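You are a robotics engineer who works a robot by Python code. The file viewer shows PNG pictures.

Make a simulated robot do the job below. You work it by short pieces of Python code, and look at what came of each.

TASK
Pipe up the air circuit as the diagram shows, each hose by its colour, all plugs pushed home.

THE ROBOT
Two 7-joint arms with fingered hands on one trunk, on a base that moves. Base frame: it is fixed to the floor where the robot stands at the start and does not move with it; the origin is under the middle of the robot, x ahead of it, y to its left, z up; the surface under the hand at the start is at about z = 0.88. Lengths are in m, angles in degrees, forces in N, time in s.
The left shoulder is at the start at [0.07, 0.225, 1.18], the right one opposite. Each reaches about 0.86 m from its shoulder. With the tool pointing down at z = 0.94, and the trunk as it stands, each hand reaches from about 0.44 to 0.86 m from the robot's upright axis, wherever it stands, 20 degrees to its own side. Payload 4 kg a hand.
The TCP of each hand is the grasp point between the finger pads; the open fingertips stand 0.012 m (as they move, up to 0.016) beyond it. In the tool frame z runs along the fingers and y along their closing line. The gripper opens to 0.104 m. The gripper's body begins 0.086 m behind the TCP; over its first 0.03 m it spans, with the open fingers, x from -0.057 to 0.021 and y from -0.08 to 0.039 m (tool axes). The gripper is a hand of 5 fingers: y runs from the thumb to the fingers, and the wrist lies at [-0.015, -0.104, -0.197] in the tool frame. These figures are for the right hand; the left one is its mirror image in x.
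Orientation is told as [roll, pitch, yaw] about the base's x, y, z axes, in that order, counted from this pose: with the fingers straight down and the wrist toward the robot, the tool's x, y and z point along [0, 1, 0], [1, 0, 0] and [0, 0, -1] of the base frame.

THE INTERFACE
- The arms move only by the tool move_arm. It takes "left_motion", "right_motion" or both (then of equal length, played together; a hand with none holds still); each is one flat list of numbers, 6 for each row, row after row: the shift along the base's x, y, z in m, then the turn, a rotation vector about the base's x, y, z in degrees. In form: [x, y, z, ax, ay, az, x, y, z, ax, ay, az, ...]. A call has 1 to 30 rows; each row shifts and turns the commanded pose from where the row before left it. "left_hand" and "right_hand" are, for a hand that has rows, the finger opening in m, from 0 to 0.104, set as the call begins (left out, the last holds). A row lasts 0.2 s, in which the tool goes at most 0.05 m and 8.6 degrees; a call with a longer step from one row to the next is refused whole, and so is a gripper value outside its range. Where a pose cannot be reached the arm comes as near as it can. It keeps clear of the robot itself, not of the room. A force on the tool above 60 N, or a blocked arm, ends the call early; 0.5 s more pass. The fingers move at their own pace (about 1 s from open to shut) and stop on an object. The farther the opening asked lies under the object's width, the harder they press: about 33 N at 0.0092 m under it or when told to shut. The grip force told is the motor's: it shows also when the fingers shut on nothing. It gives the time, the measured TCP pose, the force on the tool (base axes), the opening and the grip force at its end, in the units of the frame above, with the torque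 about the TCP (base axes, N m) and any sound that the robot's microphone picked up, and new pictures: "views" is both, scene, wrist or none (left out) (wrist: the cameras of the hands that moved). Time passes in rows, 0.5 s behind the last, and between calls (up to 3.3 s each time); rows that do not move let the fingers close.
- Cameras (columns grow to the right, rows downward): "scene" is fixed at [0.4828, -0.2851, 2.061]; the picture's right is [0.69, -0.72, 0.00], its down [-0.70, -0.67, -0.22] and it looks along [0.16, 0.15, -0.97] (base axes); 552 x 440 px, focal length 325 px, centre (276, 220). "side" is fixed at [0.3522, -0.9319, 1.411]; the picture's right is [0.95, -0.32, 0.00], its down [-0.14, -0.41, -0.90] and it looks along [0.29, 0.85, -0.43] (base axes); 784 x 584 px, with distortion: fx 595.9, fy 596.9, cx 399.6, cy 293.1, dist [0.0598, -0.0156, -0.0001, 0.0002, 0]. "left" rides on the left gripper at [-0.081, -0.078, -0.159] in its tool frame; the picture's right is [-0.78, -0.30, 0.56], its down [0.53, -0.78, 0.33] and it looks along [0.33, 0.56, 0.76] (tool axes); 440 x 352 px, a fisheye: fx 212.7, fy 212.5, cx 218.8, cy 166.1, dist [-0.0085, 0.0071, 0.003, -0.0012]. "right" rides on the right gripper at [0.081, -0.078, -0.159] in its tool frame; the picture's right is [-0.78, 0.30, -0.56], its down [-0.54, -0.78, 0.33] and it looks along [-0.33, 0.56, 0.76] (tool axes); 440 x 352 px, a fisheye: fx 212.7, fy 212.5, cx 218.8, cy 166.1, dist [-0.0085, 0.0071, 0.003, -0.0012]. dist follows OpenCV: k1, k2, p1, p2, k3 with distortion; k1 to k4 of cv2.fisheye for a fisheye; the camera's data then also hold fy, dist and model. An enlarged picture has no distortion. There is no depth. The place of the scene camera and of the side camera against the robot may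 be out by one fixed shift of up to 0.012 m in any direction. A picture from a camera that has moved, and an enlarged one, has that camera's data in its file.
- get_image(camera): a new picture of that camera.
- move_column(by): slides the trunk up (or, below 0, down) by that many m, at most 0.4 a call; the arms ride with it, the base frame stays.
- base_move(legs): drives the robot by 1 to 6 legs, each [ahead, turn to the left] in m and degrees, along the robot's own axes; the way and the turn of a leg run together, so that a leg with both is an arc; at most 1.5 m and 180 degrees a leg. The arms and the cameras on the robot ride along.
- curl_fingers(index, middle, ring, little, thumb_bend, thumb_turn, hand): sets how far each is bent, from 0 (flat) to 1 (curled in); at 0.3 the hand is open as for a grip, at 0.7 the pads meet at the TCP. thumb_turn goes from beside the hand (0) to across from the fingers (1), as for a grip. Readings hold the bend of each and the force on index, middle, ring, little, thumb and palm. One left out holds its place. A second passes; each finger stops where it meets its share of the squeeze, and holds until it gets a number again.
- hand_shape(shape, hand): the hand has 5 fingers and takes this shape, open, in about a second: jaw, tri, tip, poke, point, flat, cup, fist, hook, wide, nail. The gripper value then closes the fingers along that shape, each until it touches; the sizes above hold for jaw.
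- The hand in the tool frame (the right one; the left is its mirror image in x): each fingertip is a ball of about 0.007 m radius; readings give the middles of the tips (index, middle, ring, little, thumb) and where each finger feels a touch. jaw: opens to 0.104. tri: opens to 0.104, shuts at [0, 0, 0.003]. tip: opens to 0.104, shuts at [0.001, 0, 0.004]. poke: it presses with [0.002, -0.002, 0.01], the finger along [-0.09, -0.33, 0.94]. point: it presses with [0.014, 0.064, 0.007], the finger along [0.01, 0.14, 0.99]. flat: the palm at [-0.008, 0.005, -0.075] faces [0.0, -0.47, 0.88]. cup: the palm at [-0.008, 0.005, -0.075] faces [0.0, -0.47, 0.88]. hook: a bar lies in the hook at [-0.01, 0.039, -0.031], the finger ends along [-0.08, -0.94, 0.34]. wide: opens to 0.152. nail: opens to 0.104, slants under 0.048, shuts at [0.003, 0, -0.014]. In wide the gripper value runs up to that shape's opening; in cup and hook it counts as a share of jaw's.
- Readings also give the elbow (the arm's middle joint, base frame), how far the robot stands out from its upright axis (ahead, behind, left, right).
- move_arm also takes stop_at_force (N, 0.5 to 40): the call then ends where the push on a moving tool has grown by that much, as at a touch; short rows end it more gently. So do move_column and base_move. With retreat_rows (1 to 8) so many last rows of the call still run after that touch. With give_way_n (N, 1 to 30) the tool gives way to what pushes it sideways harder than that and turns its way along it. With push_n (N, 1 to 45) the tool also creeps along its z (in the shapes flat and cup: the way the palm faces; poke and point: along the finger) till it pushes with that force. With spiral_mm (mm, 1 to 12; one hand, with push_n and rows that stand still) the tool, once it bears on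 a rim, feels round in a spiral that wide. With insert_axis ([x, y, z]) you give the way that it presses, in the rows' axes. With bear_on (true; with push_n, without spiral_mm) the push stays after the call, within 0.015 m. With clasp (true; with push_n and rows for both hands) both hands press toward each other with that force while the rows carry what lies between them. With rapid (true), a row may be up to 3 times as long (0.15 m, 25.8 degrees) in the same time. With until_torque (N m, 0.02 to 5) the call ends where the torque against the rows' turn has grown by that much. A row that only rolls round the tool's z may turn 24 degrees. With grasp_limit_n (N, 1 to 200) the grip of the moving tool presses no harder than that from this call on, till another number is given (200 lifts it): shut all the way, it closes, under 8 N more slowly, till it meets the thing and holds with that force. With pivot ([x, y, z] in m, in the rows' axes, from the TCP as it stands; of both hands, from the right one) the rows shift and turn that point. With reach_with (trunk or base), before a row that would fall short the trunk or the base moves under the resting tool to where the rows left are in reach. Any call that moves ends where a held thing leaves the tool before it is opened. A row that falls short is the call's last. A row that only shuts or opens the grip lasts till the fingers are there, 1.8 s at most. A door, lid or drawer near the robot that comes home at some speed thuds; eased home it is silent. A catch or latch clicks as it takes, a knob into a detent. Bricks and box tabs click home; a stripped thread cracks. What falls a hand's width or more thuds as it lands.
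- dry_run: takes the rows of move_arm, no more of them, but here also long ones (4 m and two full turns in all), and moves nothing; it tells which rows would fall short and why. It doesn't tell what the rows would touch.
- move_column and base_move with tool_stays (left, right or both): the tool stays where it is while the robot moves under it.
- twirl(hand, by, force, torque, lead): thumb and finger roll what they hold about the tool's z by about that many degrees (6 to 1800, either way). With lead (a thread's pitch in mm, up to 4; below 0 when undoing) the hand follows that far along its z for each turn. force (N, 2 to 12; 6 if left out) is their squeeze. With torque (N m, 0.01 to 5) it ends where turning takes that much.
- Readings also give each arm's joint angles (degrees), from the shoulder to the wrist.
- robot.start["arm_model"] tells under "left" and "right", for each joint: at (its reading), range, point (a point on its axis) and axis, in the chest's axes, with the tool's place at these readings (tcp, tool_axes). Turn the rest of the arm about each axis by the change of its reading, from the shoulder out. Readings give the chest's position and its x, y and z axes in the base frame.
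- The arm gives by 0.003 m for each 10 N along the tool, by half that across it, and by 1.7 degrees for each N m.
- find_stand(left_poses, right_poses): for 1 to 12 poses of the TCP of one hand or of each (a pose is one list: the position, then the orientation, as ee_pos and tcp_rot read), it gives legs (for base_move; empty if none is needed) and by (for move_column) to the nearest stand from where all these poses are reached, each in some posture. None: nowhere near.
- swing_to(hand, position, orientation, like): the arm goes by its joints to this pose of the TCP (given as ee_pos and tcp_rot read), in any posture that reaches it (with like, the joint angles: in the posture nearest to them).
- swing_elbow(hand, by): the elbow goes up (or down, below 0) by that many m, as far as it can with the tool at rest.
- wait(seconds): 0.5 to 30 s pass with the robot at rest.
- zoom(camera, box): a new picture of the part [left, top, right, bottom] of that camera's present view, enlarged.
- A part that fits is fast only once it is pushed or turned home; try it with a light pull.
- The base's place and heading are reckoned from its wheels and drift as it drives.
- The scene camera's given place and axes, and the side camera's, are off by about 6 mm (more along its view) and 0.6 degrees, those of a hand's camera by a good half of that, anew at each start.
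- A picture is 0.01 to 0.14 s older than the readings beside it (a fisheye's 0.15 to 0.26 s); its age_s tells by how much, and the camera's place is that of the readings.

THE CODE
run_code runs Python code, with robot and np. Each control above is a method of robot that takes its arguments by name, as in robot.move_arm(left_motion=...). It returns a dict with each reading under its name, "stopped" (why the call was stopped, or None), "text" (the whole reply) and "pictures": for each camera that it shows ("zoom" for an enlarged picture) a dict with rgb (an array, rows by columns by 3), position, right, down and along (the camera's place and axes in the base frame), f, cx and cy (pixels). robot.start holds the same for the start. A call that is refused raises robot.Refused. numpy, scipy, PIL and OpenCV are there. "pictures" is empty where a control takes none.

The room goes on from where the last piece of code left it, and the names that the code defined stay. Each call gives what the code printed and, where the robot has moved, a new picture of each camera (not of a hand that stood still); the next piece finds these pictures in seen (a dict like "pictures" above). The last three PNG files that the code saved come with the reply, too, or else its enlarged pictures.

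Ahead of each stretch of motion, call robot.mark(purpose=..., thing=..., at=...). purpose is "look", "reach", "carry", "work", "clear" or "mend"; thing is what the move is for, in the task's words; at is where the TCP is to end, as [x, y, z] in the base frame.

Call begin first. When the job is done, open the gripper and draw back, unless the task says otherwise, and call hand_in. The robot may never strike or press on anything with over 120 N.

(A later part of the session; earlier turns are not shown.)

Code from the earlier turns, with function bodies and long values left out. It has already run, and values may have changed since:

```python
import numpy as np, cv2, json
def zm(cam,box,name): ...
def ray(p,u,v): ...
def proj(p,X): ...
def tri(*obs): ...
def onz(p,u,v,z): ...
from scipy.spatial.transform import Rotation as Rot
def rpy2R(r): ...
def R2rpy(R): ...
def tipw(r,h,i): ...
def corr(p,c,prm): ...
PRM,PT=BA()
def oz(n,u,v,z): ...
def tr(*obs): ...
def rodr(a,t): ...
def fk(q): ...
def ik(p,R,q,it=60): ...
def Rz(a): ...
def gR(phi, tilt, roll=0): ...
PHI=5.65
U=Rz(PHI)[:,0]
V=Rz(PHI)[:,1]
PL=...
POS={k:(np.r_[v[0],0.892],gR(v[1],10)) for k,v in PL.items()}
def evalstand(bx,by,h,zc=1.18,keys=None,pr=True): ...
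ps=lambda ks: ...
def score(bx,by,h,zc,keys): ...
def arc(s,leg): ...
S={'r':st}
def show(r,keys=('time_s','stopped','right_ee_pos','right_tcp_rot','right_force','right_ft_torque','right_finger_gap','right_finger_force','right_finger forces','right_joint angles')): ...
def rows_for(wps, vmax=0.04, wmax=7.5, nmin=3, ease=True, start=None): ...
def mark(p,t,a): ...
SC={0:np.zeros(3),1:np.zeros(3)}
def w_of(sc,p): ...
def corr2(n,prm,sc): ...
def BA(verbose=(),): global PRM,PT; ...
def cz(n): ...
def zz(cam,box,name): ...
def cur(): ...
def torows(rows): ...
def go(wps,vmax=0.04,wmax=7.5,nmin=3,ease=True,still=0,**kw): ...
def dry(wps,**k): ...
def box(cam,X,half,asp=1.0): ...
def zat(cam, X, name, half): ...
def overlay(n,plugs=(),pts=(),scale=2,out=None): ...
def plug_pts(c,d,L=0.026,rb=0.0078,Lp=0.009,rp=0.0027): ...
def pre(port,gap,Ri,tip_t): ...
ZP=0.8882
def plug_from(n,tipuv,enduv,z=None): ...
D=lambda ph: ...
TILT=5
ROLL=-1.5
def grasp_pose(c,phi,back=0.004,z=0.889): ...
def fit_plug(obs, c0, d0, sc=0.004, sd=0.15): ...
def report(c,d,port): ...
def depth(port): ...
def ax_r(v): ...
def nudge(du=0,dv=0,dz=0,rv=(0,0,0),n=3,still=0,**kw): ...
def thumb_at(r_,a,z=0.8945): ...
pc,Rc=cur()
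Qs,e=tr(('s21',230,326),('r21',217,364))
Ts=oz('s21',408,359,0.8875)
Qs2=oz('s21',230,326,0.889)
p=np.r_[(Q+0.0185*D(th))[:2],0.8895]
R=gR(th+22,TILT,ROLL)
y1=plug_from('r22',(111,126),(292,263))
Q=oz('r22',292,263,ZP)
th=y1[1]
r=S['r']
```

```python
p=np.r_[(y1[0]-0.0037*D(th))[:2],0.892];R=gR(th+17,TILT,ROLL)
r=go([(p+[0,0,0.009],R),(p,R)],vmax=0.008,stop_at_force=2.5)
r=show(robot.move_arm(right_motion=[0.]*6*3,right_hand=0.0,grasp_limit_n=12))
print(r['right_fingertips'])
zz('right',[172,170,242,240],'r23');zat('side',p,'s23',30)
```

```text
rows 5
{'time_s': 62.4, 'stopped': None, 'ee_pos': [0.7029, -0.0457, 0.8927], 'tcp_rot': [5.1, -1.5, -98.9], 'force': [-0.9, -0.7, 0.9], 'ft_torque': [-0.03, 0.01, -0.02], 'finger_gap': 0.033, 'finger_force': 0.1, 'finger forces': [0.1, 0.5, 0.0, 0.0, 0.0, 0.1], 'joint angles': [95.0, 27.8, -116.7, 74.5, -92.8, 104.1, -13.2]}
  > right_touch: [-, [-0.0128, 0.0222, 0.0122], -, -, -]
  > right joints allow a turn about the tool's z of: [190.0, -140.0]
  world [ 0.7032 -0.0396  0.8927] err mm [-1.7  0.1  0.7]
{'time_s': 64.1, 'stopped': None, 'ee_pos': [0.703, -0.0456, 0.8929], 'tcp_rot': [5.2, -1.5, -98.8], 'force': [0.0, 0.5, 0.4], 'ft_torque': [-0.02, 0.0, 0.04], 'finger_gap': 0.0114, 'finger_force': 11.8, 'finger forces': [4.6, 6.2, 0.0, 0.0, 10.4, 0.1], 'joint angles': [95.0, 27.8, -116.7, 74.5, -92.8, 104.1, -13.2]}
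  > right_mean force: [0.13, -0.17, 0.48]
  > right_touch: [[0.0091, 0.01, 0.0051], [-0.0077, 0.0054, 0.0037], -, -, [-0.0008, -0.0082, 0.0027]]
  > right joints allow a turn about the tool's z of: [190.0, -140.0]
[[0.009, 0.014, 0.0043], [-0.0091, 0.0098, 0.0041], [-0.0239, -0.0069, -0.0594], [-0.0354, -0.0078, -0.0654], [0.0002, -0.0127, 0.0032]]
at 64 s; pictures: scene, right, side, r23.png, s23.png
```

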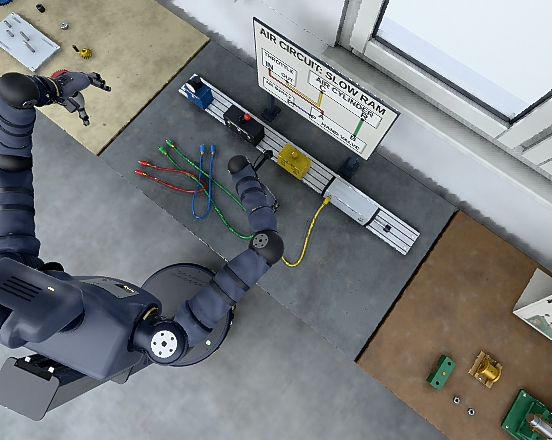

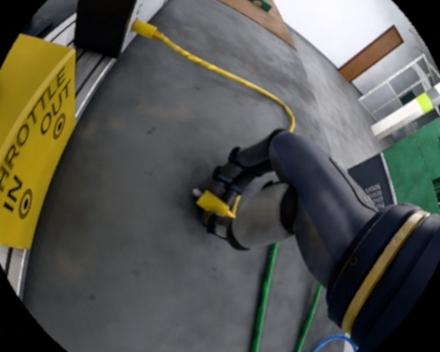

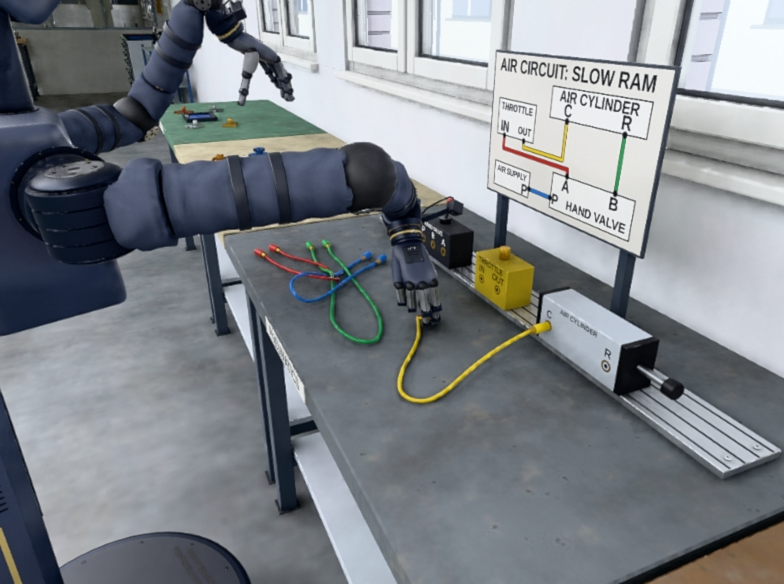

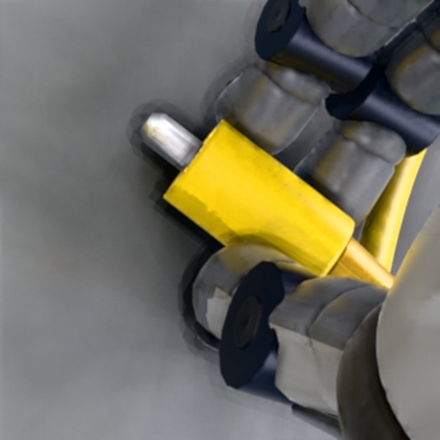

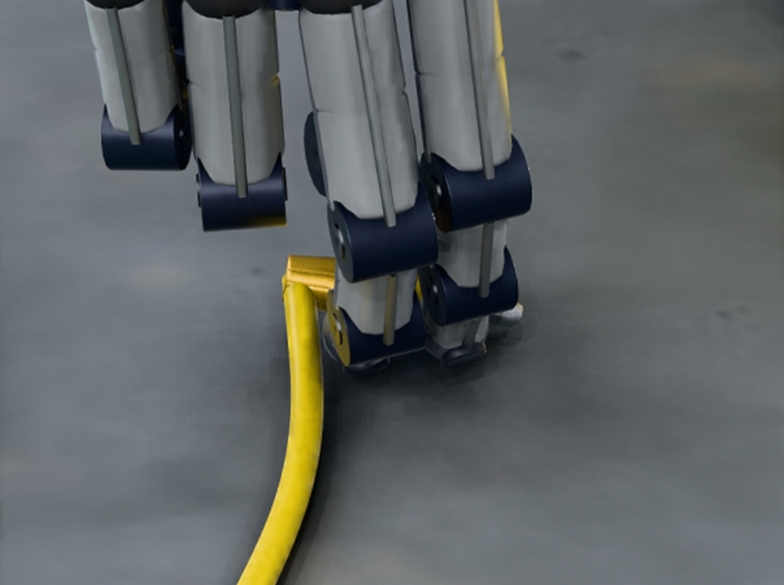

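```python
r=show(robot.move_arm(right_motion=[0.]*6*3,right_hand=0.0075,grasp_limit_n=18))
print(r['right_fingertips'],r['right_bend'])
zz('right',[172,170,242,240],'r24')
```

```text
{'time_s': 65.2, 'stopped': None, 'ee_pos': [0.703, -0.0455, 0.8931], 'tcp_rot': [5.2, -1.5, -98.8], 'force': [0.9, -0.4, -0.1], 'ft_torque': [0.02, -0.02, 0.02], 'finger_gap': 0.0101, 'finger_force': 9.5, 'finger forces': [4.1, 6.0, 0.0, 0.1, 10.7, 0.1], 'joint angles': [95.0, 27.8, -116.7, 74.6, -92.8, 104.1, -13.2]}
  > right_mean force: [0.02, 0.0, 0.39]
  > right_touch: [[0.009, 0.0083, 0.0053], [-0.0066, 0.0051, 0.0043], -, -, [-0.0005, -0.0081, 0.0028]]
  > right joints allow a turn about the tool's z of: [190.0, -140.0]
[[0.0074, 0.0147, 0.0041], [-0.0091, 0.0098, 0.0041], [-0.0247, -0.005, -0.0643], [-0.037, -0.0064, -0.0689], [0.0002, -0.0127, 0.0032]] [0.65, 0.68, 1.0, 1.0, 0.66, 1.0]
at 65 s; pictures: scene, side, r24.png
```

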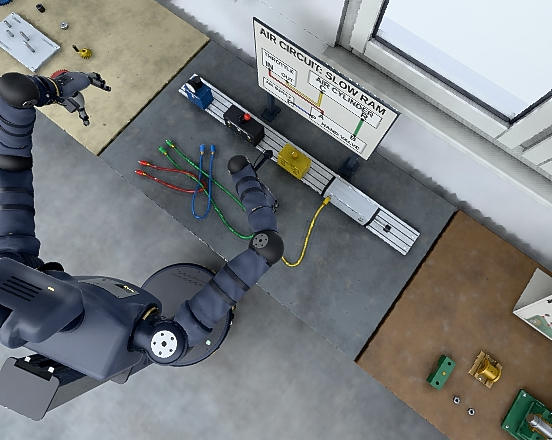

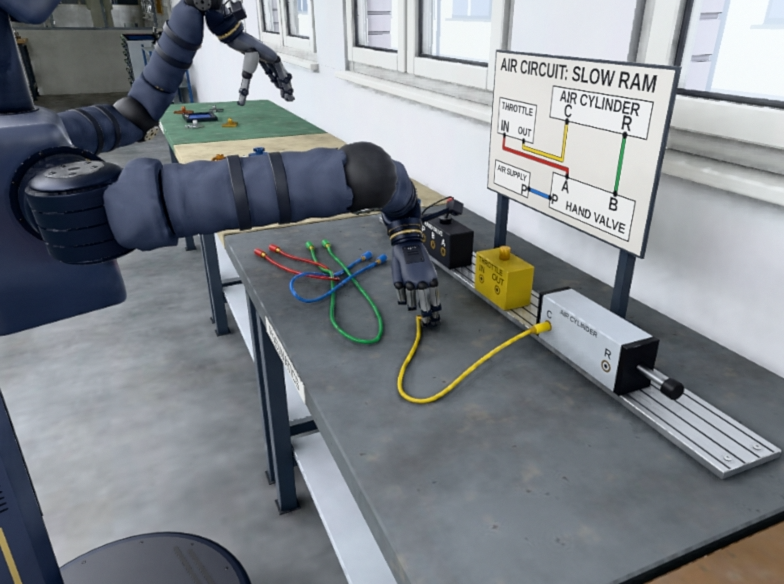

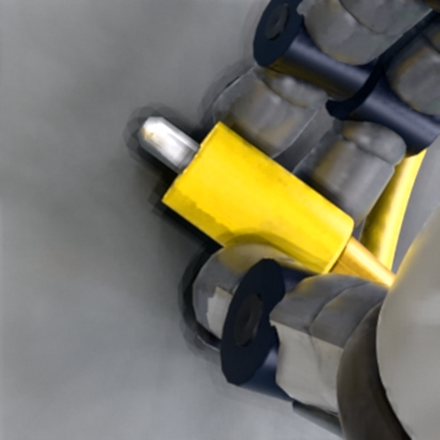

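```python
r=show(robot.curl_fingers(index=0.685,middle=0.655,hand='right'))
print(r['right_fingertips'],r['right_bend'])
zz('right',[172,170,242,240],'r25')
```

```text
{'time_s': 66.1, 'stopped': None, 'ee_pos': [0.7043, -0.0455, 0.8931], 'tcp_rot': [5.2, -1.5, -98.8], 'force': [0.8, -0.3, 1.6], 'ft_torque': [-0.02, -0.03, -0.03], 'finger_gap': 0.012, 'finger_force': 8.1, 'finger forces': [5.5, 3.7, 0.0, 0.0, 6.6, 0.0], 'joint angles': [95.1, 27.8, -116.7, 74.6, -92.8, 104.1, -13.2]}
  > right_mean force: [-0.33, 0.13, 1.32]
  > right_touch: [[0.0032, 0.0113, 0.0061], [-0.0062, 0.0118, 0.0046], -, -, [-0.0021, -0.0042, 0.0024]]
[[0.0051, 0.016, 0.0057], [-0.0075, 0.0163, 0.005], [-0.0247, -0.0034, -0.0666], [-0.037, -0.0064, -0.0689], [-0.0014, -0.01, 0.0025]] [0.6, 0.63, 1.0, 1.0, 0.66, 1.0]
at 66 s; pictures: scene, side, r25.png
```

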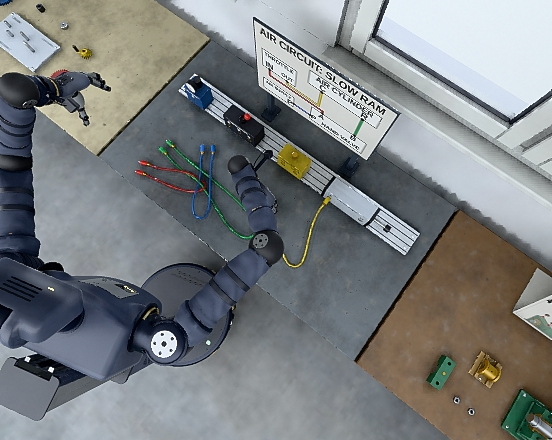

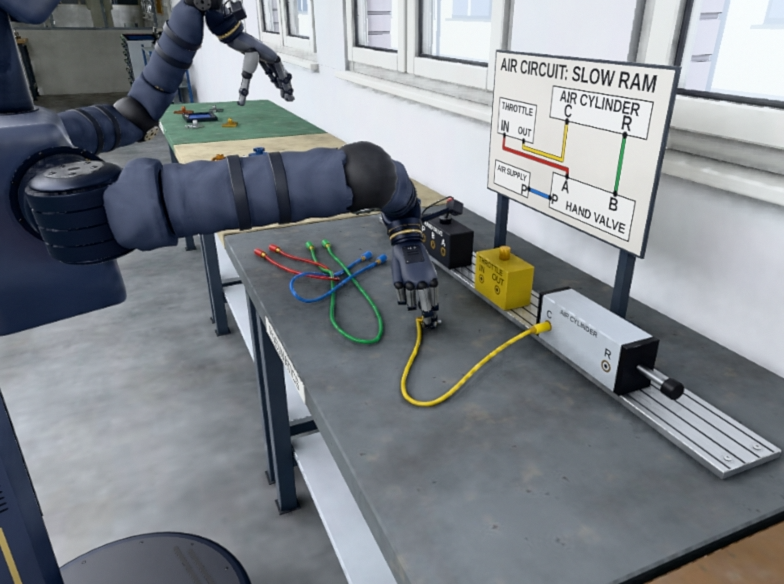

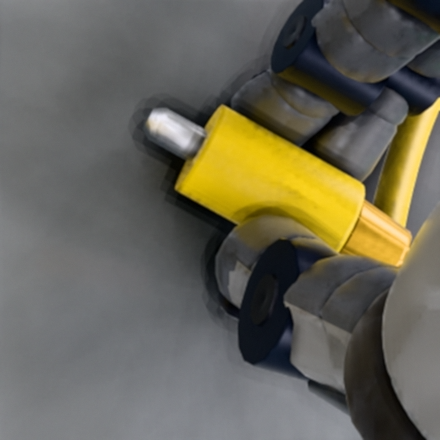

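```python
r=show(robot.move_arm(right_motion=[0.]*6*2,right_hand=0.0,grasp_limit_n=12))
print(r['right_fingertips'],r['right_bend'],r['right_shape'])
zz('right',[172,170,242,240],'r26')
```

```text
{'time_s': 67.2, 'stopped': None, 'ee_pos': [0.7045, -0.0452, 0.8926], 'tcp_rot': [5.1, -1.4, -98.8], 'force': [-0.5, -0.3, 0.0], 'ft_torque': [0.02, 0.02, -0.01], 'finger_gap': 0.008, 'finger_force': 11.8, 'finger forces': [7.1, 5.3, 0.0, 0.0, 12.6, 0.0], 'joint angles': [95.0, 27.8, -116.7, 74.5, -92.8, 104.1, -13.2]}
  > right_mean force: [0.09, -0.19, 0.62]
  > right_touch: [[0.0092, 0.0069, 0.0045], [-0.0083, 0.0087, 0.0032], -, -, [-0.002, -0.0068, 0.0028]]
  > right joints allow a turn about the tool's z of: [190.0, -140.0]
[[0.0106, 0.0101, 0.0049], [-0.0075, 0.0132, 0.0038], [-0.0249, -0.0057, -0.0632], [-0.0364, -0.0072, -0.0695], [-0.002, -0.0117, 0.0029]] [0.65, 0.65, 1.0, 1.0, 0.66, 1.0] tri
at 67 s; pictures: scene, right, side, r26.png
```

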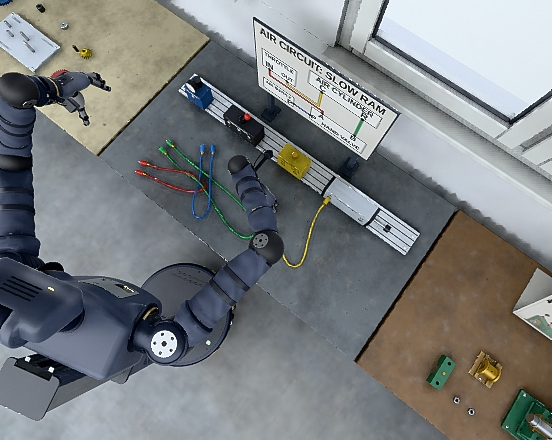

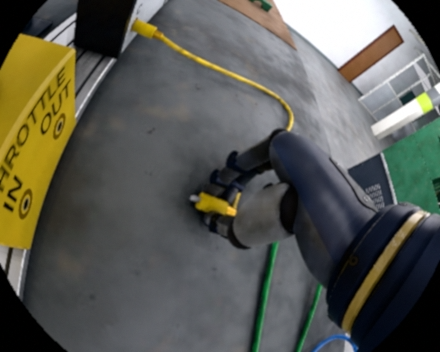

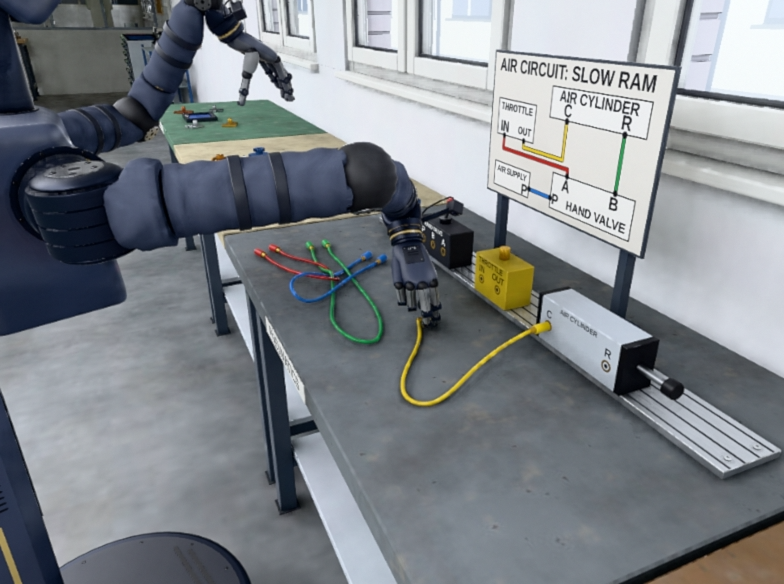

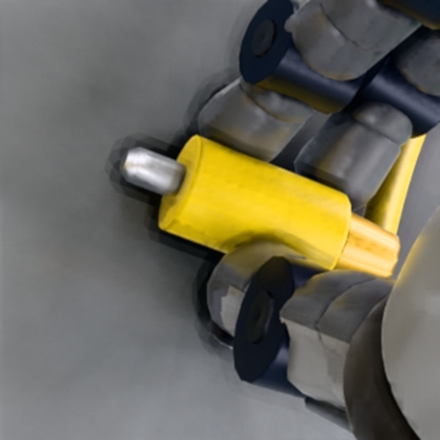

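```python
def inhand(n,tipuv,enduv,z=None):
    c,ph=plug_from(n,tipuv,enduv,z);pc,Rc=cur()
    return Rc.T@(c+0.022*D(ph)-pc),Rc.T@D(ph)
def align(Rc,d_t):
    # smallest turn that lays the plug's axis along U: first about z, then pitch
    d=Rc@d_t;ph=np.degrees(np.arctan2(d[1],d[0]));R1=Rz(PHI-ph)@Rc;d=R1@d_t
    return Rot.from_rotvec(np.cross(d,U)).as_matrix()@R1
tip_t,d_t=inhand('r26',(125,163),(395,255));print(tip_t,d_t)
overlay('r26',[(cur()[0]+cur()[1]@(tip_t-0.022*d_t),cur()[1]@d_t)])
pc,Rc=cur();Ri=align(Rc,d_t);print(R2rpy(Ri))
BIAS=-0.0027*V+np.array([0,0,0.001])
tgt=pre('OUT',0.062,Ri,tip_t)+BIAS
mark('carry','yellow hose plug to throttle port OUT',pre('OUT',0.005,Ri,tip_t))
r=go([(pc+[0.006,0,0.018],Rc),(tgt-0.015*U,Ri),(tgt,Ri)],vmax=0.015,wmax=5)
print(r['right_fingertips'])
zz('right',[172,170,242,240],'r27');zat('right',PT['OUT'],'r27p',30);zat('side',cur()[0],'s27',30)
```

```text
plug [ 0.7082 -0.0426  0.8882] phi 1.7 len 0.0479
[ 0.025  -0.0009  0.0066] [ 0.9812 -0.1738  0.0833]
[  5.1     -1.4    -94.3625]
rows 8
{'time_s': 69.1, 'stopped': None, 'ee_pos': [0.7601, -0.046, 0.9297], 'tcp_rot': [5.4, -1.4, -94.7], 'force': [-0.3, 0.8, -0.2], 'ft_torque': [0.02, -0.03, 0.01], 'finger_gap': 0.0079, 'finger_force': 11.8, 'finger forces': [6.9, 5.3, 0.1, 0.0, 12.6, 0.0], 'joint angles': [97.1, 24.6, -116.7, 62.3, -95.5, 103.9, -27.6]}
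  > right_touch: [[0.0095, 0.0051, 0.0046], [-0.0084, 0.0089, 0.0036], -, -, [-0.0017, -0.0072, 0.0031]]
  > right joints allow a turn about the tool's z of: [60.0, -130.0]
  world [ 0.7604 -0.0394  0.9297] err mm [-0.1 -0.6 -0.3]
[[0.0106, 0.0101, 0.0049], [-0.0075, 0.0132, 0.0038], [-0.0258, -0.005, -0.0649], [-0.0369, -0.006, -0.0691], [-0.002, -0.0117, 0.0029]]
at 69 s; pictures: scene, right, side, r27.png, r27p.png, s27.png
```

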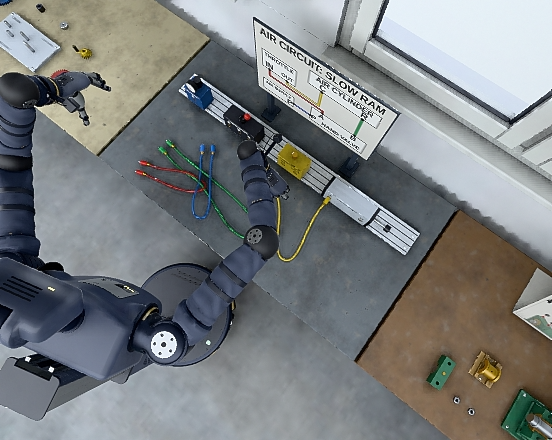

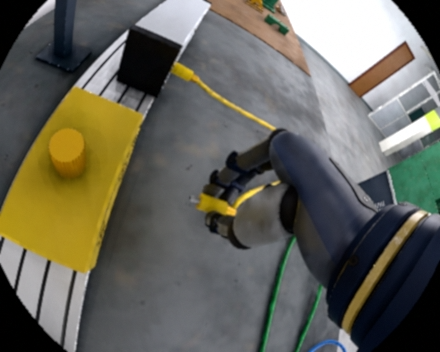

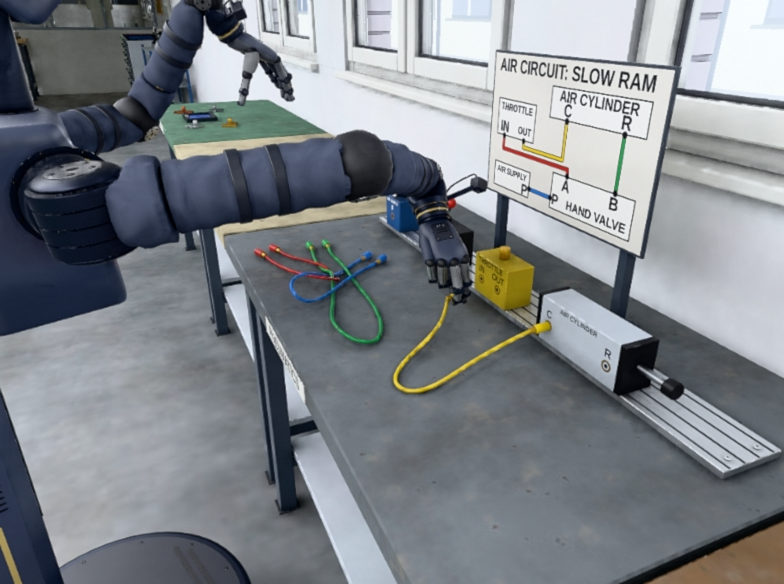

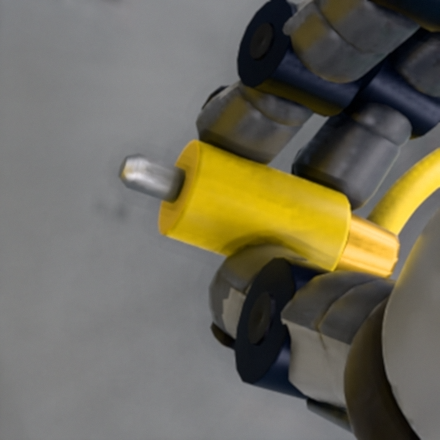

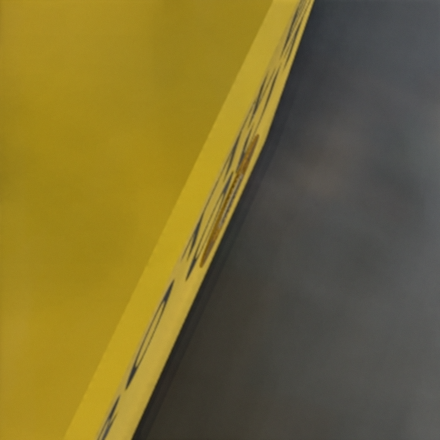

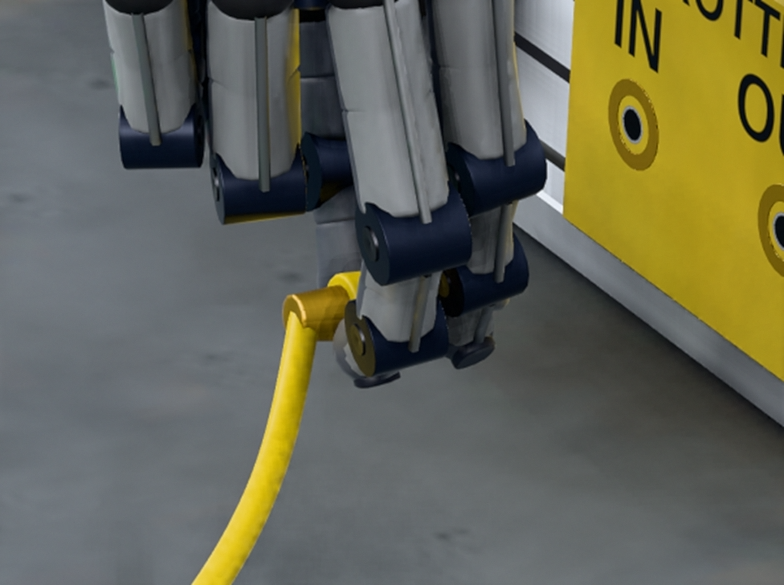

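```python
OFF={}
_cz0=lambda n: corr2(n,PRM,SC)
def cz(n):
    q=_cz0(n)
    if n in OFF: q['position']=q['position']+OFF[n]
    return q
def local(portview,uv,X,views):
    # shift of the wrist camera that puts known point X on its pixel; keeps height
    o,d=ray(_cz0(portview),*uv);Y=o+d*(X[2]-o[2])/d[2];dl=X-Y
    for n in views+[portview]:OFF[n]=dl
    print('hand offset (u,v) mm',np.round([dl@U*1e3,dl@V*1e3],1));return dl
print(proj(cz('s27'),PT['IN']))
dl=local('r27p',(229.5,201),PT['OUT']-0.0005*U,['r27'])
pc,Rc=cur()
obs=[('r27','ax',122,168,0.022),('r27','ax',178,184,0.013),('r27','sil',200,141),('r27','sil',345,195),('r27','sil',168,237),('r27','sil',215,253),('r27','ax',395,257,-0.0235),
('s27','ax',295,312,-0.0235),('s27','ax',347,303,-0.013)]
d0=Rc@d_t
c,d=fit_plug(obs,pc+dl+Rc@tip_t-0.022*d0,d0,sc=0.003,sd=0.05);report(c,d,'OUT')
print('tool tip corrected',Rc.T@(c+0.022*d-pc-dl))
overlay('r27',[(c,d)]);overlay('s27',[(c,d)],[PT['IN']],scale=1)
```

```text
[633.4325 124.9308]
hand offset (u,v) mm [-2.4  1.8]
res [ 0.8  1.2  0.6  0.4  1.   0.6 -0.4  0.   0.1  0.7 -0.3 -2.  -3.  -1.5
 -1.3  2.1  1.1 -1.7 -1.   0.6  0.4 -2.1  0.8 -0.3]
tip-port (u,v,z) mm [-61.7   1.5   1.5] heading 4.5 pitch up -2.5 tool tip [ 0.0247 -0.0056  0.0058] tool d [ 0.9792 -0.153   0.1329]
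tool tip corrected [ 0.0273 -0.0042  0.0061]
at 69 s; pictures: r27_o.png, s27_o.png
```

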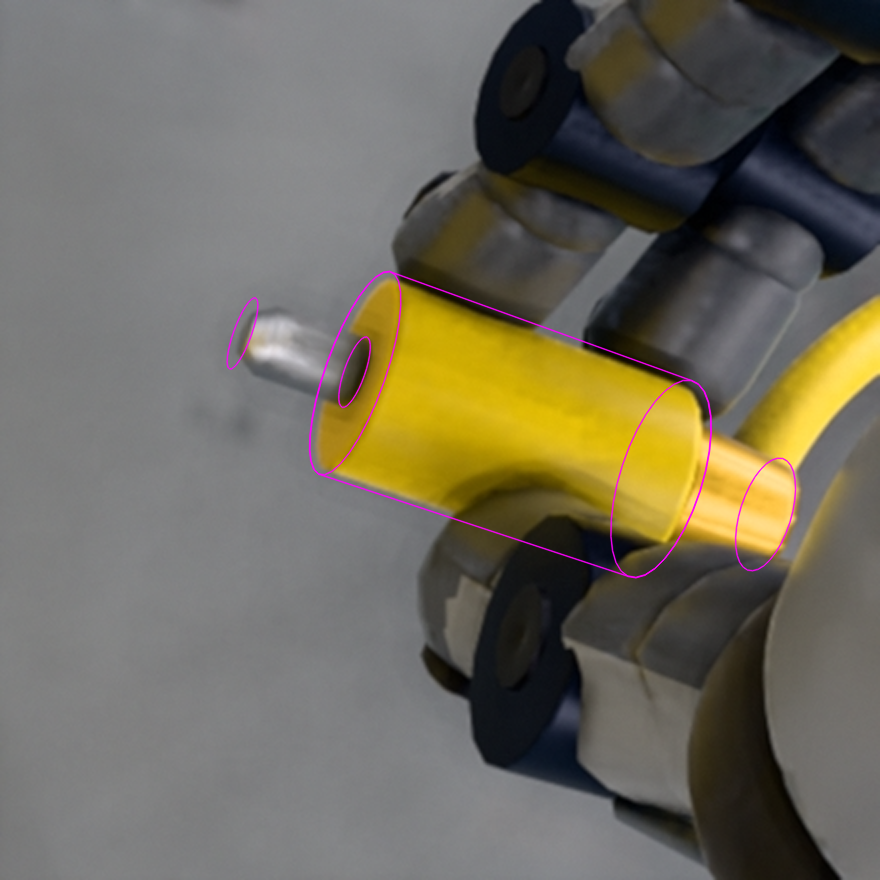

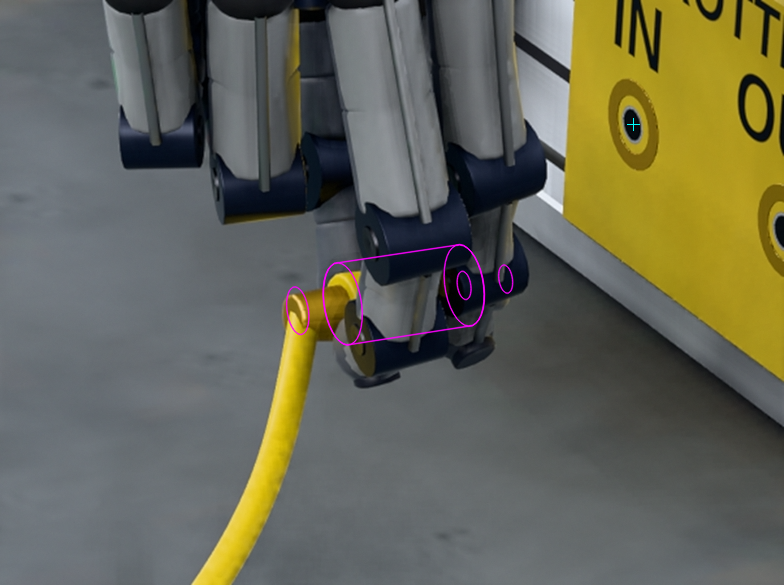

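```python
pc,Rc=cur()
tipw_=PT['OUT']-0.0615*U+0.0012*V+[0,0,0.0004]
tip_t=Rc.T@(tipw_-pc);Ri=Rz(0.8)@Rc
mark('work','yellow hose plug into throttle port OUT',pre('OUT',-0.009,Ri,tip_t))
r=go([(pre('OUT',0.03,Ri,tip_t),Ri),(pre('OUT',0.005,Ri,tip_t),Ri)],vmax=0.02)
depth('OUT')
r=go([(pre('OUT',0.002,Ri,tip_t),Ri),(pre('OUT',-0.012,Ri,tip_t),Ri)],vmax=0.004,stop_at_force=7,grasp_limit_n=15)
depth('OUT')
def sideview(port,name):
    zat('side',PT[port]-0.015*U,name,26);overlay(name,[(PT[port]-0.0137*U,U)],[PT[port]],scale=1)
sideview('OUT','s28');zz('right',[172,170,242,240],'r28')
```

```text
rows 5
{'time_s': 70.4, 'stopped': None, 'ee_pos': [0.8161, -0.0422, 0.9299], 'tcp_rot': [5.2, -1.3, -94.0], 'force': [-0.4, 0.1, -0.9], 'ft_torque': [-0.02, 0.02, 0.02], 'finger_gap': 0.0079, 'finger_force': 11.9, 'finger forces': [6.7, 5.3, 0.0, 0.0, 12.5, 0.0], 'joint angles': [92.4, 14.8, -117.1, 36.1, -97.1, 100.8, -43.9]}
  > right_touch: [[0.0095, 0.0059, 0.0043], [-0.0092, 0.0086, 0.0024], -, -, [-0.0026, -0.0075, 0.0032]]
  > right joints allow a turn about the tool's z of: [10.0, -130.0]
  world [ 0.8164 -0.0351  0.9299] err mm [-0.4  0.3  0.6]
tip-port (u,v,z) mm [-5.4  0.3  0.5]
rows 7
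{'time_s': 72.1, 'stopped': "stopped in row 6 (right hand): the force on the tool changed by as much as was asked; the commanded pose now lies on the row's line, as far along as the tool got", 'ee_pos': [0.8258, -0.0417, 0.9307], 'tcp_rot': [5.3, -1.3, -94.1], 'force': [-2.1, -0.8, 1.7], 'ft_torque': [-0.01, -0.04, -0.01], 'finger_gap': 0.0085, 'finger_force': 14.4, 'finger forces': [9.0, 6.8, 0.0, 0.0, 14.7, 0.0], 'joint angles': [90.9, 11.7, -117.3, 28.3, -97.5, 100.0, -48.2]}
  > right_touch: [[0.0099, 0.0055, 0.005], [-0.0087, 0.0092, 0.0034], -, -, [-0.0018, -0.0068, 0.0028]]
  > right joints allow a turn about the tool's z of: [0.0, -130.0]
  > stopped in row 6 (right hand): the force on the tool changed by as much as was asked; the commanded pose now lies on the row's line, as far along as the tool got
  world [ 0.8261 -0.0346  0.9307] err mm [-7.7 -0.8  1.4]
tip-port (u,v,z) mm [ 4.3 -0.2  1.4]
at 72 s; pictures: scene, right, side, s28.png, s28_o.png, r28.png
```

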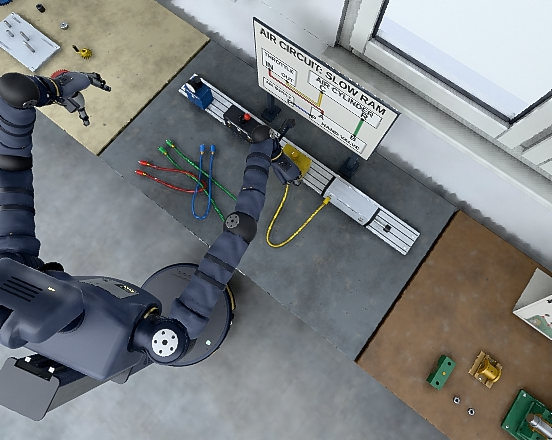

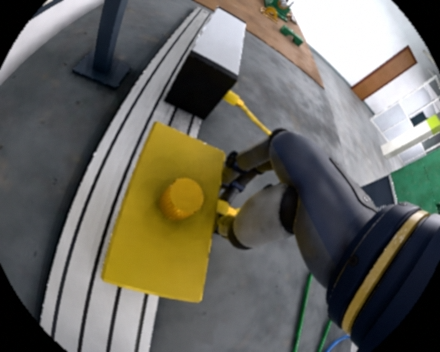

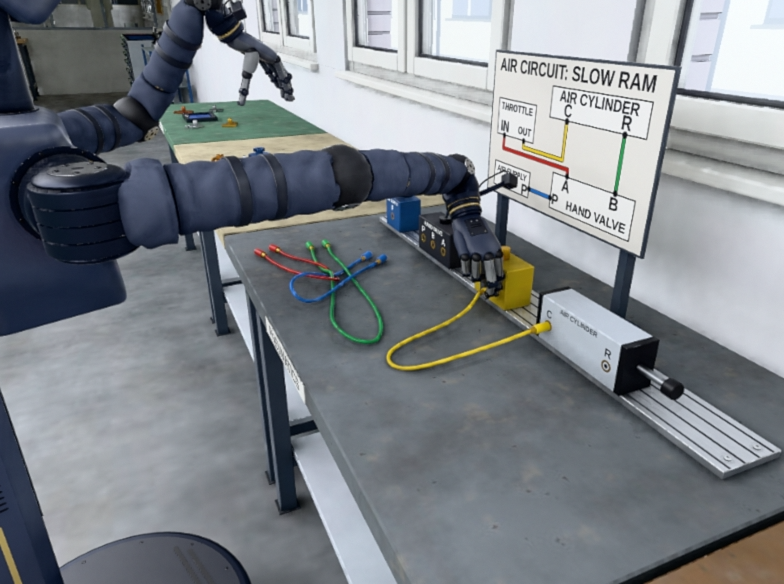

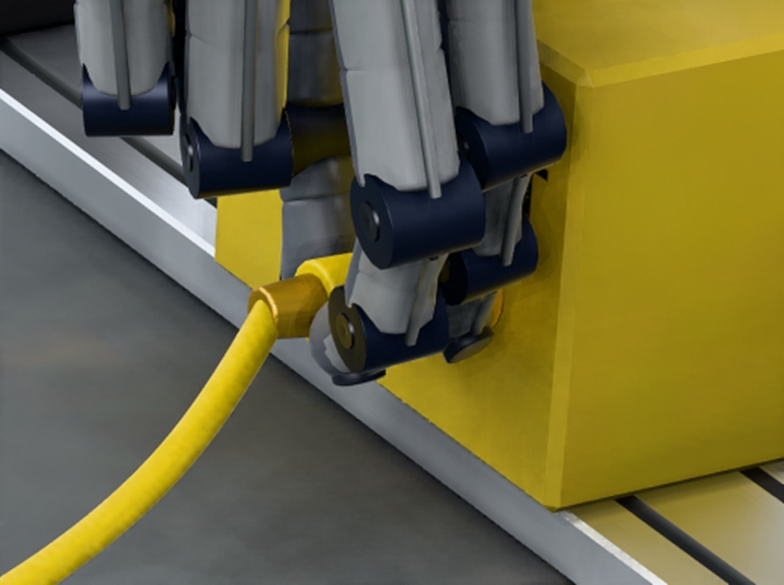

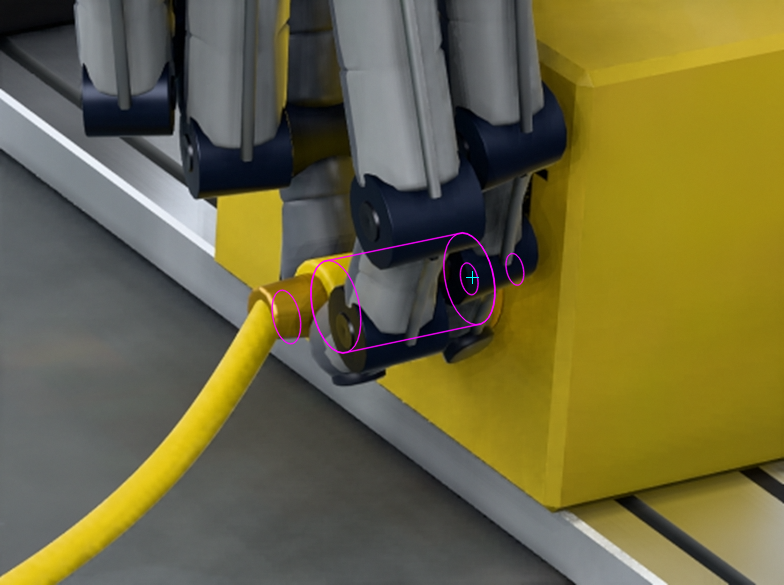

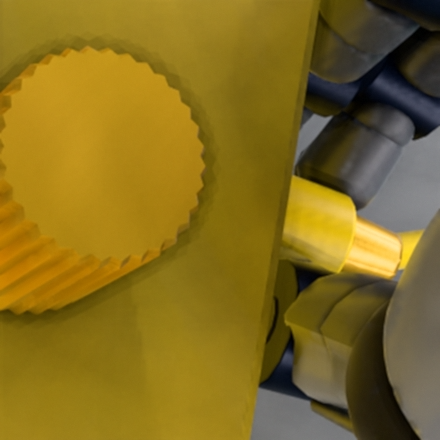

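```python
r=nudge(du=9.5,dv=1.0,dz=-1.8,n=5,still=1,grasp_limit_n=20)
depth('OUT');sideview('OUT','s29')
```

```text
{'time_s': 73.9, 'stopped': None, 'ee_pos': [0.833, -0.043, 0.9281], 'tcp_rot': [5.2, -1.9, -94.0], 'force': [-10.9, -4.5, 2.3], 'ft_torque': [-0.01, -0.03, -0.07], 'finger_gap': 0.0083, 'finger_force': 19.9, 'finger forces': [13.1, 9.7, 0.0, 0.0, 19.0, 0.1], 'joint angles': [87.9, 6.0, -117.8, 15.2, -98.1, 99.0, -55.1]}
  > right_touch: [[0.0084, 0.0073, 0.0045], [-0.01, 0.009, 0.0025], -, -, [-0.004, -0.0063, 0.003]]
  > right joints allow a turn about the tool's z of: [0.0, -130.0]
  > heard: snap
tip-port (u,v,z) mm [11.3 -2.1 -1.3]
at 74 s; pictures: scene, right, side, s29.png, s29_o.png
```

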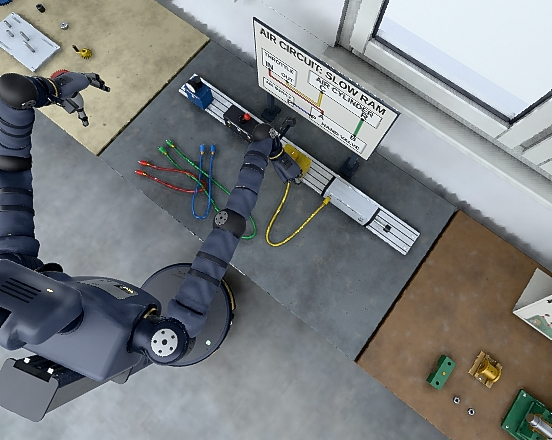

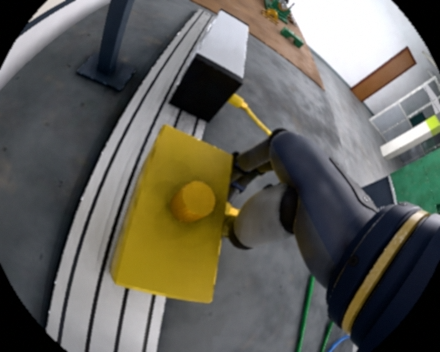

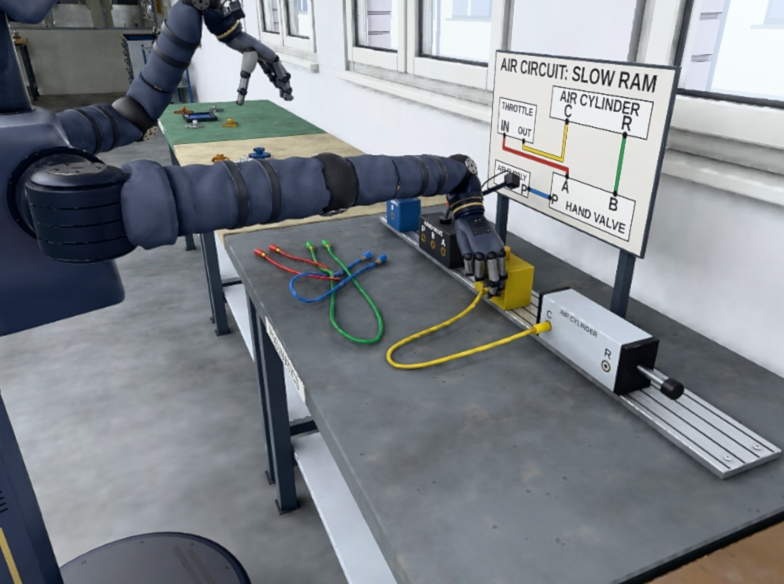

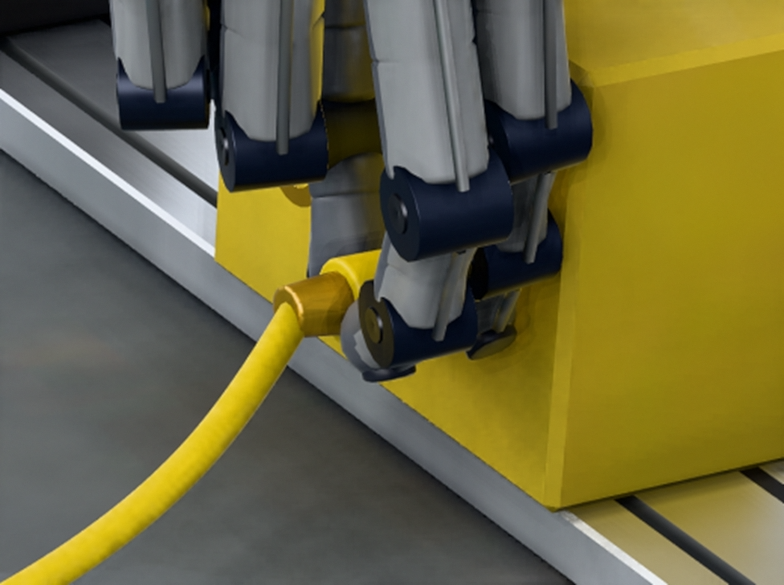

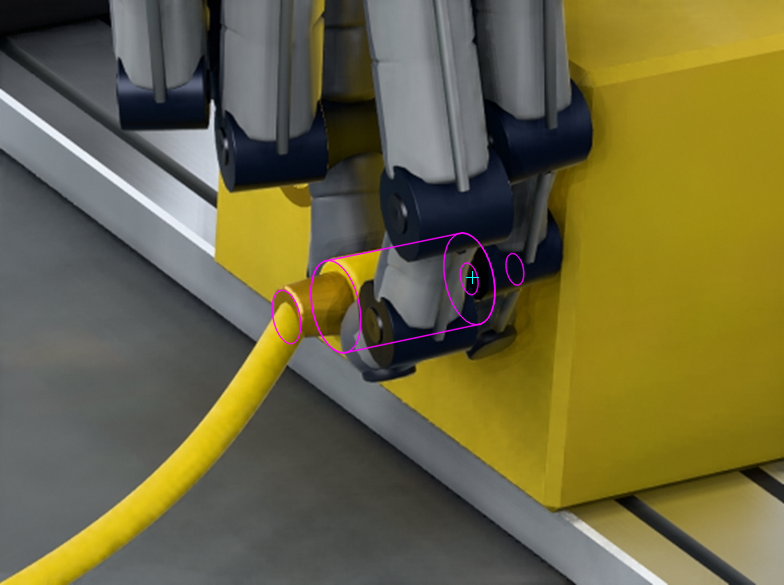

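```python
for k in ['SP','P','B','A','IN','R']: POS[k]=(PT[k]-0.017*U+[0,0,0.005],gR(PHI,5,-1.5))
for k,v in PL.items(): POS[k]=(np.r_[v[0],0.892],gR(v[1],5,-1.5))
QS=[85,50,-100,90,-115,100,-35]
def ev(bx,by,h,zc,keys):
    for k in keys:
        p,R=POS[k];q,err,m,pts=ik(Rz(-h)@(p-np.array([bx,by,zc])),Rz(-h)@R,QS)
        print(' ',k,round(err*1000,1),round(m),q.round(0),'d',np.linalg.norm(pts[5]-pts[1]).round(3),'wrist r',np.linalg.norm(pts[5][:2]).round(2))
for s in [(0.135,0.17,66,1.27),(0.15,0.15,62,1.27),(0.14,0.16,66,1.24)]:
    print(s);ev(*s,['b2','P','b1','SP','r1','A','r2','IN','g2','B','g1','R'])
for s in [(0.135,0.17,45,1.27),(0.11,0.11,55,1.27),(0.11,0.11,66,1.25)]:
    print(s);ev(*s,['r1','A','r2','IN','g2','B','g1','R'])
```

```text
(0.135, 0.17, 66, 1.27)
  b2 0.0 18 [  60.   81.  -95.  119. -132.   97.  -19.] d 0.359 wrist r 0.5
  P 0.0 11 [  77.   75. -101.   90. -106.  104.  -11.] d 0.481 wrist r 0.66
  b1 0.0 14 [  68.   74. -102.  119. -128.  101.  -13.] d 0.36 wrist r 0.49
  SP 0.0 12 [  85.   43. -112.   58.  -94.  103.  -14.] d 0.58 wrist r 0.72
  r1 0.0 4 [  73.   51. -119.  136. -160.   96.  -42.] d 0.275 wrist r 0.32
  A 0.0 16 [  57.   90.  -84.   98. -111.   99.  -16.] d 0.449 wrist r 0.64
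  r2 0.0 5 [  81.   38. -131.  139. -153.  101.  -24.] d 0.262 wrist r 0.28
  IN 0.0 38 [  36.  109.  -83.  101. -108.   74.  -24.] d 0.44 wrist r 0.65
  g2 0.0 15 [  75.   57. -115.  129. -147.   97.  -31.] d 0.312 wrist r 0.39
  B 0.0 12 [  69.   83.  -93.   95. -109.  103.  -13.] d 0.463 wrist r 0.65
  g1 0.0 14 [  70.   64. -107.  126. -150.   93.  -41.] d 0.327 wrist r 0.42
  R 0.0 21 [  91.  126. -126.   52. -112.   54.  -83.] d 0.593 wrist r 0.78
(0.15, 0.15, 62, 1.27)
  b2 0.0 15 [  71.   71. -105.  116. -129.  100.  -17.] d 0.371 wrist r 0.5
  P 0.0 12 [  84.   65. -108.   87. -103.  103.   -8.] d 0.491 wrist r 0.65
  b1 0.0 14 [  77.   63. -111.  116. -123.  101.  -10.] d 0.376 wrist r 0.48
  SP 0.0 11 [  84.   32. -112.   49.  -92.  104.  -15.] d 0.599 wrist r 0.72
  r1 0.0 11 [  80.   39. -123.  131. -153.   94.  -38.] d 0.301 wrist r 0.32
  A 0.0 12 [  71.   81.  -95.   98. -110.  103.  -13.] d 0.451 wrist r 0.63
  r2 0.0 10 [  85.   27. -131.  134. -146.   97.  -22.] d 0.289 wrist r 0.28
  IN 0.0 32 [  40.  103.  -78.  103. -111.   83.  -22.] d 0.428 wrist r 0.63
  g2 0.0 19 [  82.   45. -120.  124. -141.   96.  -28.] d 0.337 wrist r 0.39
  B 0.0 11 [  79.   74. -103.   93. -107.  104.  -10.] d 0.469 wrist r 0.64
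  g1 0.0 19 [  78.   53. -114.  121. -145.   92.  -38.] d 0.349 wrist r 0.42
  R 0.0 22 [  67.  118. -125.   65. -101.   46.  -68.] d 0.562 wrist r 0.76
(0.14, 0.16, 66, 1.24)
  b2 0.0 14 [  65.   82.  -95.  122. -129.  101.  -20.] d 0.347 wrist r 0.5
  P 0.0 7 [  84.   75. -104.   92. -105.  108.  -11.] d 0.474 wrist r 0.66
  b1 0.0 11 [  74.   74. -104.  121. -124.  104.  -13.] d 0.348 wrist r 0.49
  SP 0.0 10 [  89.   43. -114.   59.  -91.  105.  -13.] d 0.577 wrist r 0.72
  r1 0.0 5 [  80.   49. -119.  139. -154.   97.  -42.] d 0.263 wrist r 0.32
  A 0.0 11 [  61.   91.  -82.  101. -110.  104.  -16.] d 0.439 wrist r 0.64
  r2 0.0 3 [  87.   36. -130.  141. -146.  101.  -22.] d 0.25 wrist r 0.28
  IN 0.0 35 [  36.  112.  -79.  104. -106.   78.  -25.] d 0.425 wrist r 0.64
  g2 0.0 13 [  82.   56. -116.  131. -141.   99.  -31.] d 0.302 wrist r 0.39
  B 0.0 8 [  74.   83.  -94.   97. -108.  107.  -13.] d 0.454 wrist r 0.65
  g1 0.0 16 [  76.   64. -108.  128. -145.   95.  -42.] d 0.317 wrist r 0.42
  R 0.0 21 [  76.  126. -122.   59. -104.   52.  -79.] d 0.576 wrist r 0.77
(0.135, 0.17, 45, 1.27)
  r1 0.0 14 [  83.   24. -122.  123. -150.   86.  -47.] d 0.343 wrist r 0.32
  A 0.0 15 [  87.   55. -112.   84. -107.  100.  -17.] d 0.503 wrist r 0.64
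  r2 0.0 18 [  86.   16. -128.  126. -146.   90.  -34.] d 0.326 wrist r 0.28
  IN 0.0 17 [  73.   79.  -96.   93. -120.   98.  -30.] d 0.469 wrist r 0.65
  g2 0.0 26 [  85.   27. -121.  114. -138.   89.  -35.] d 0.385 wrist r 0.39
  B 0.0 15 [  88.   47. -114.   78. -102.  100.  -16.] d 0.523 wrist r 0.65
  g1 0.0 23 [  83.   33. -117.  110. -141.   86.  -44.] d 0.399 wrist r 0.42
  R 0.0 48 [  44.   99.  -90.   62. -106.   54.  -67.] d 0.568 wrist r 0.78
(0.11, 0.11, 55, 1.27)
  r1 0.0 15 [  81.   34. -117.  118. -149.   84.  -51.] d 0.363 wrist r 0.38
  A 0.0 14 [  84.   61. -109.   78. -106.  101.  -19.] d 0.521 wrist r 0.68
  r2 0.0 18 [  84.   27. -123.  122. -146.   89.  -39.] d 0.345 wrist r 0.34
  IN 0.0 18 [  66.   84.  -90.   90. -117.   97.  -29.] d 0.481 wrist r 0.67
  g2 0.0 27 [  84.   36. -117.  109. -137.   88.  -39.] d 0.406 wrist r 0.44
  B 0.0 14 [  86.   53. -111.   72. -102.  101.  -18.] d 0.542 wrist r 0.69
  g1 0.0 24 [  82.   41. -114.  105. -140.   84.  -47.] d 0.421 wrist r 0.48
  R 0.0 43 [ 42. 104. -99.  64. -97.  50. -63.] d 0.565 wrist r 0.78
(0.11, 0.11, 66, 1.25)
  r1 0.0 12 [  78.   50. -113.  129. -152.   90.  -50.] d 0.314 wrist r 0.38
  A 0.0 11 [  75.   81.  -96.   88. -110.  104.  -19.] d 0.488 wrist r 0.68
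  r2 0.0 12 [  83.   42. -121.  132. -148.   95.  -36.] d 0.297 wrist r 0.34
  IN 0.0 28 [  42.  103.  -76.   96. -108.   87.  -27.] d 0.459 wrist r 0.67
  g2 0.0 22 [  82.   53. -113.  120. -140.   93.  -38.] d 0.357 wrist r 0.44
  B 0.0 10 [  83.   73. -104.   83. -106.  105.  -17.] d 0.506 wrist r 0.69
  g1 0.0 22 [  78.   59. -108.  116. -142.   89.  -46.] d 0.373 wrist r 0.48
  R 0.0 25 [  70.  119. -122.   60. -100.   52.  -72.] d 0.574 wrist r 0.78
at 74 s; pictures: none, as the robot has not moved
```

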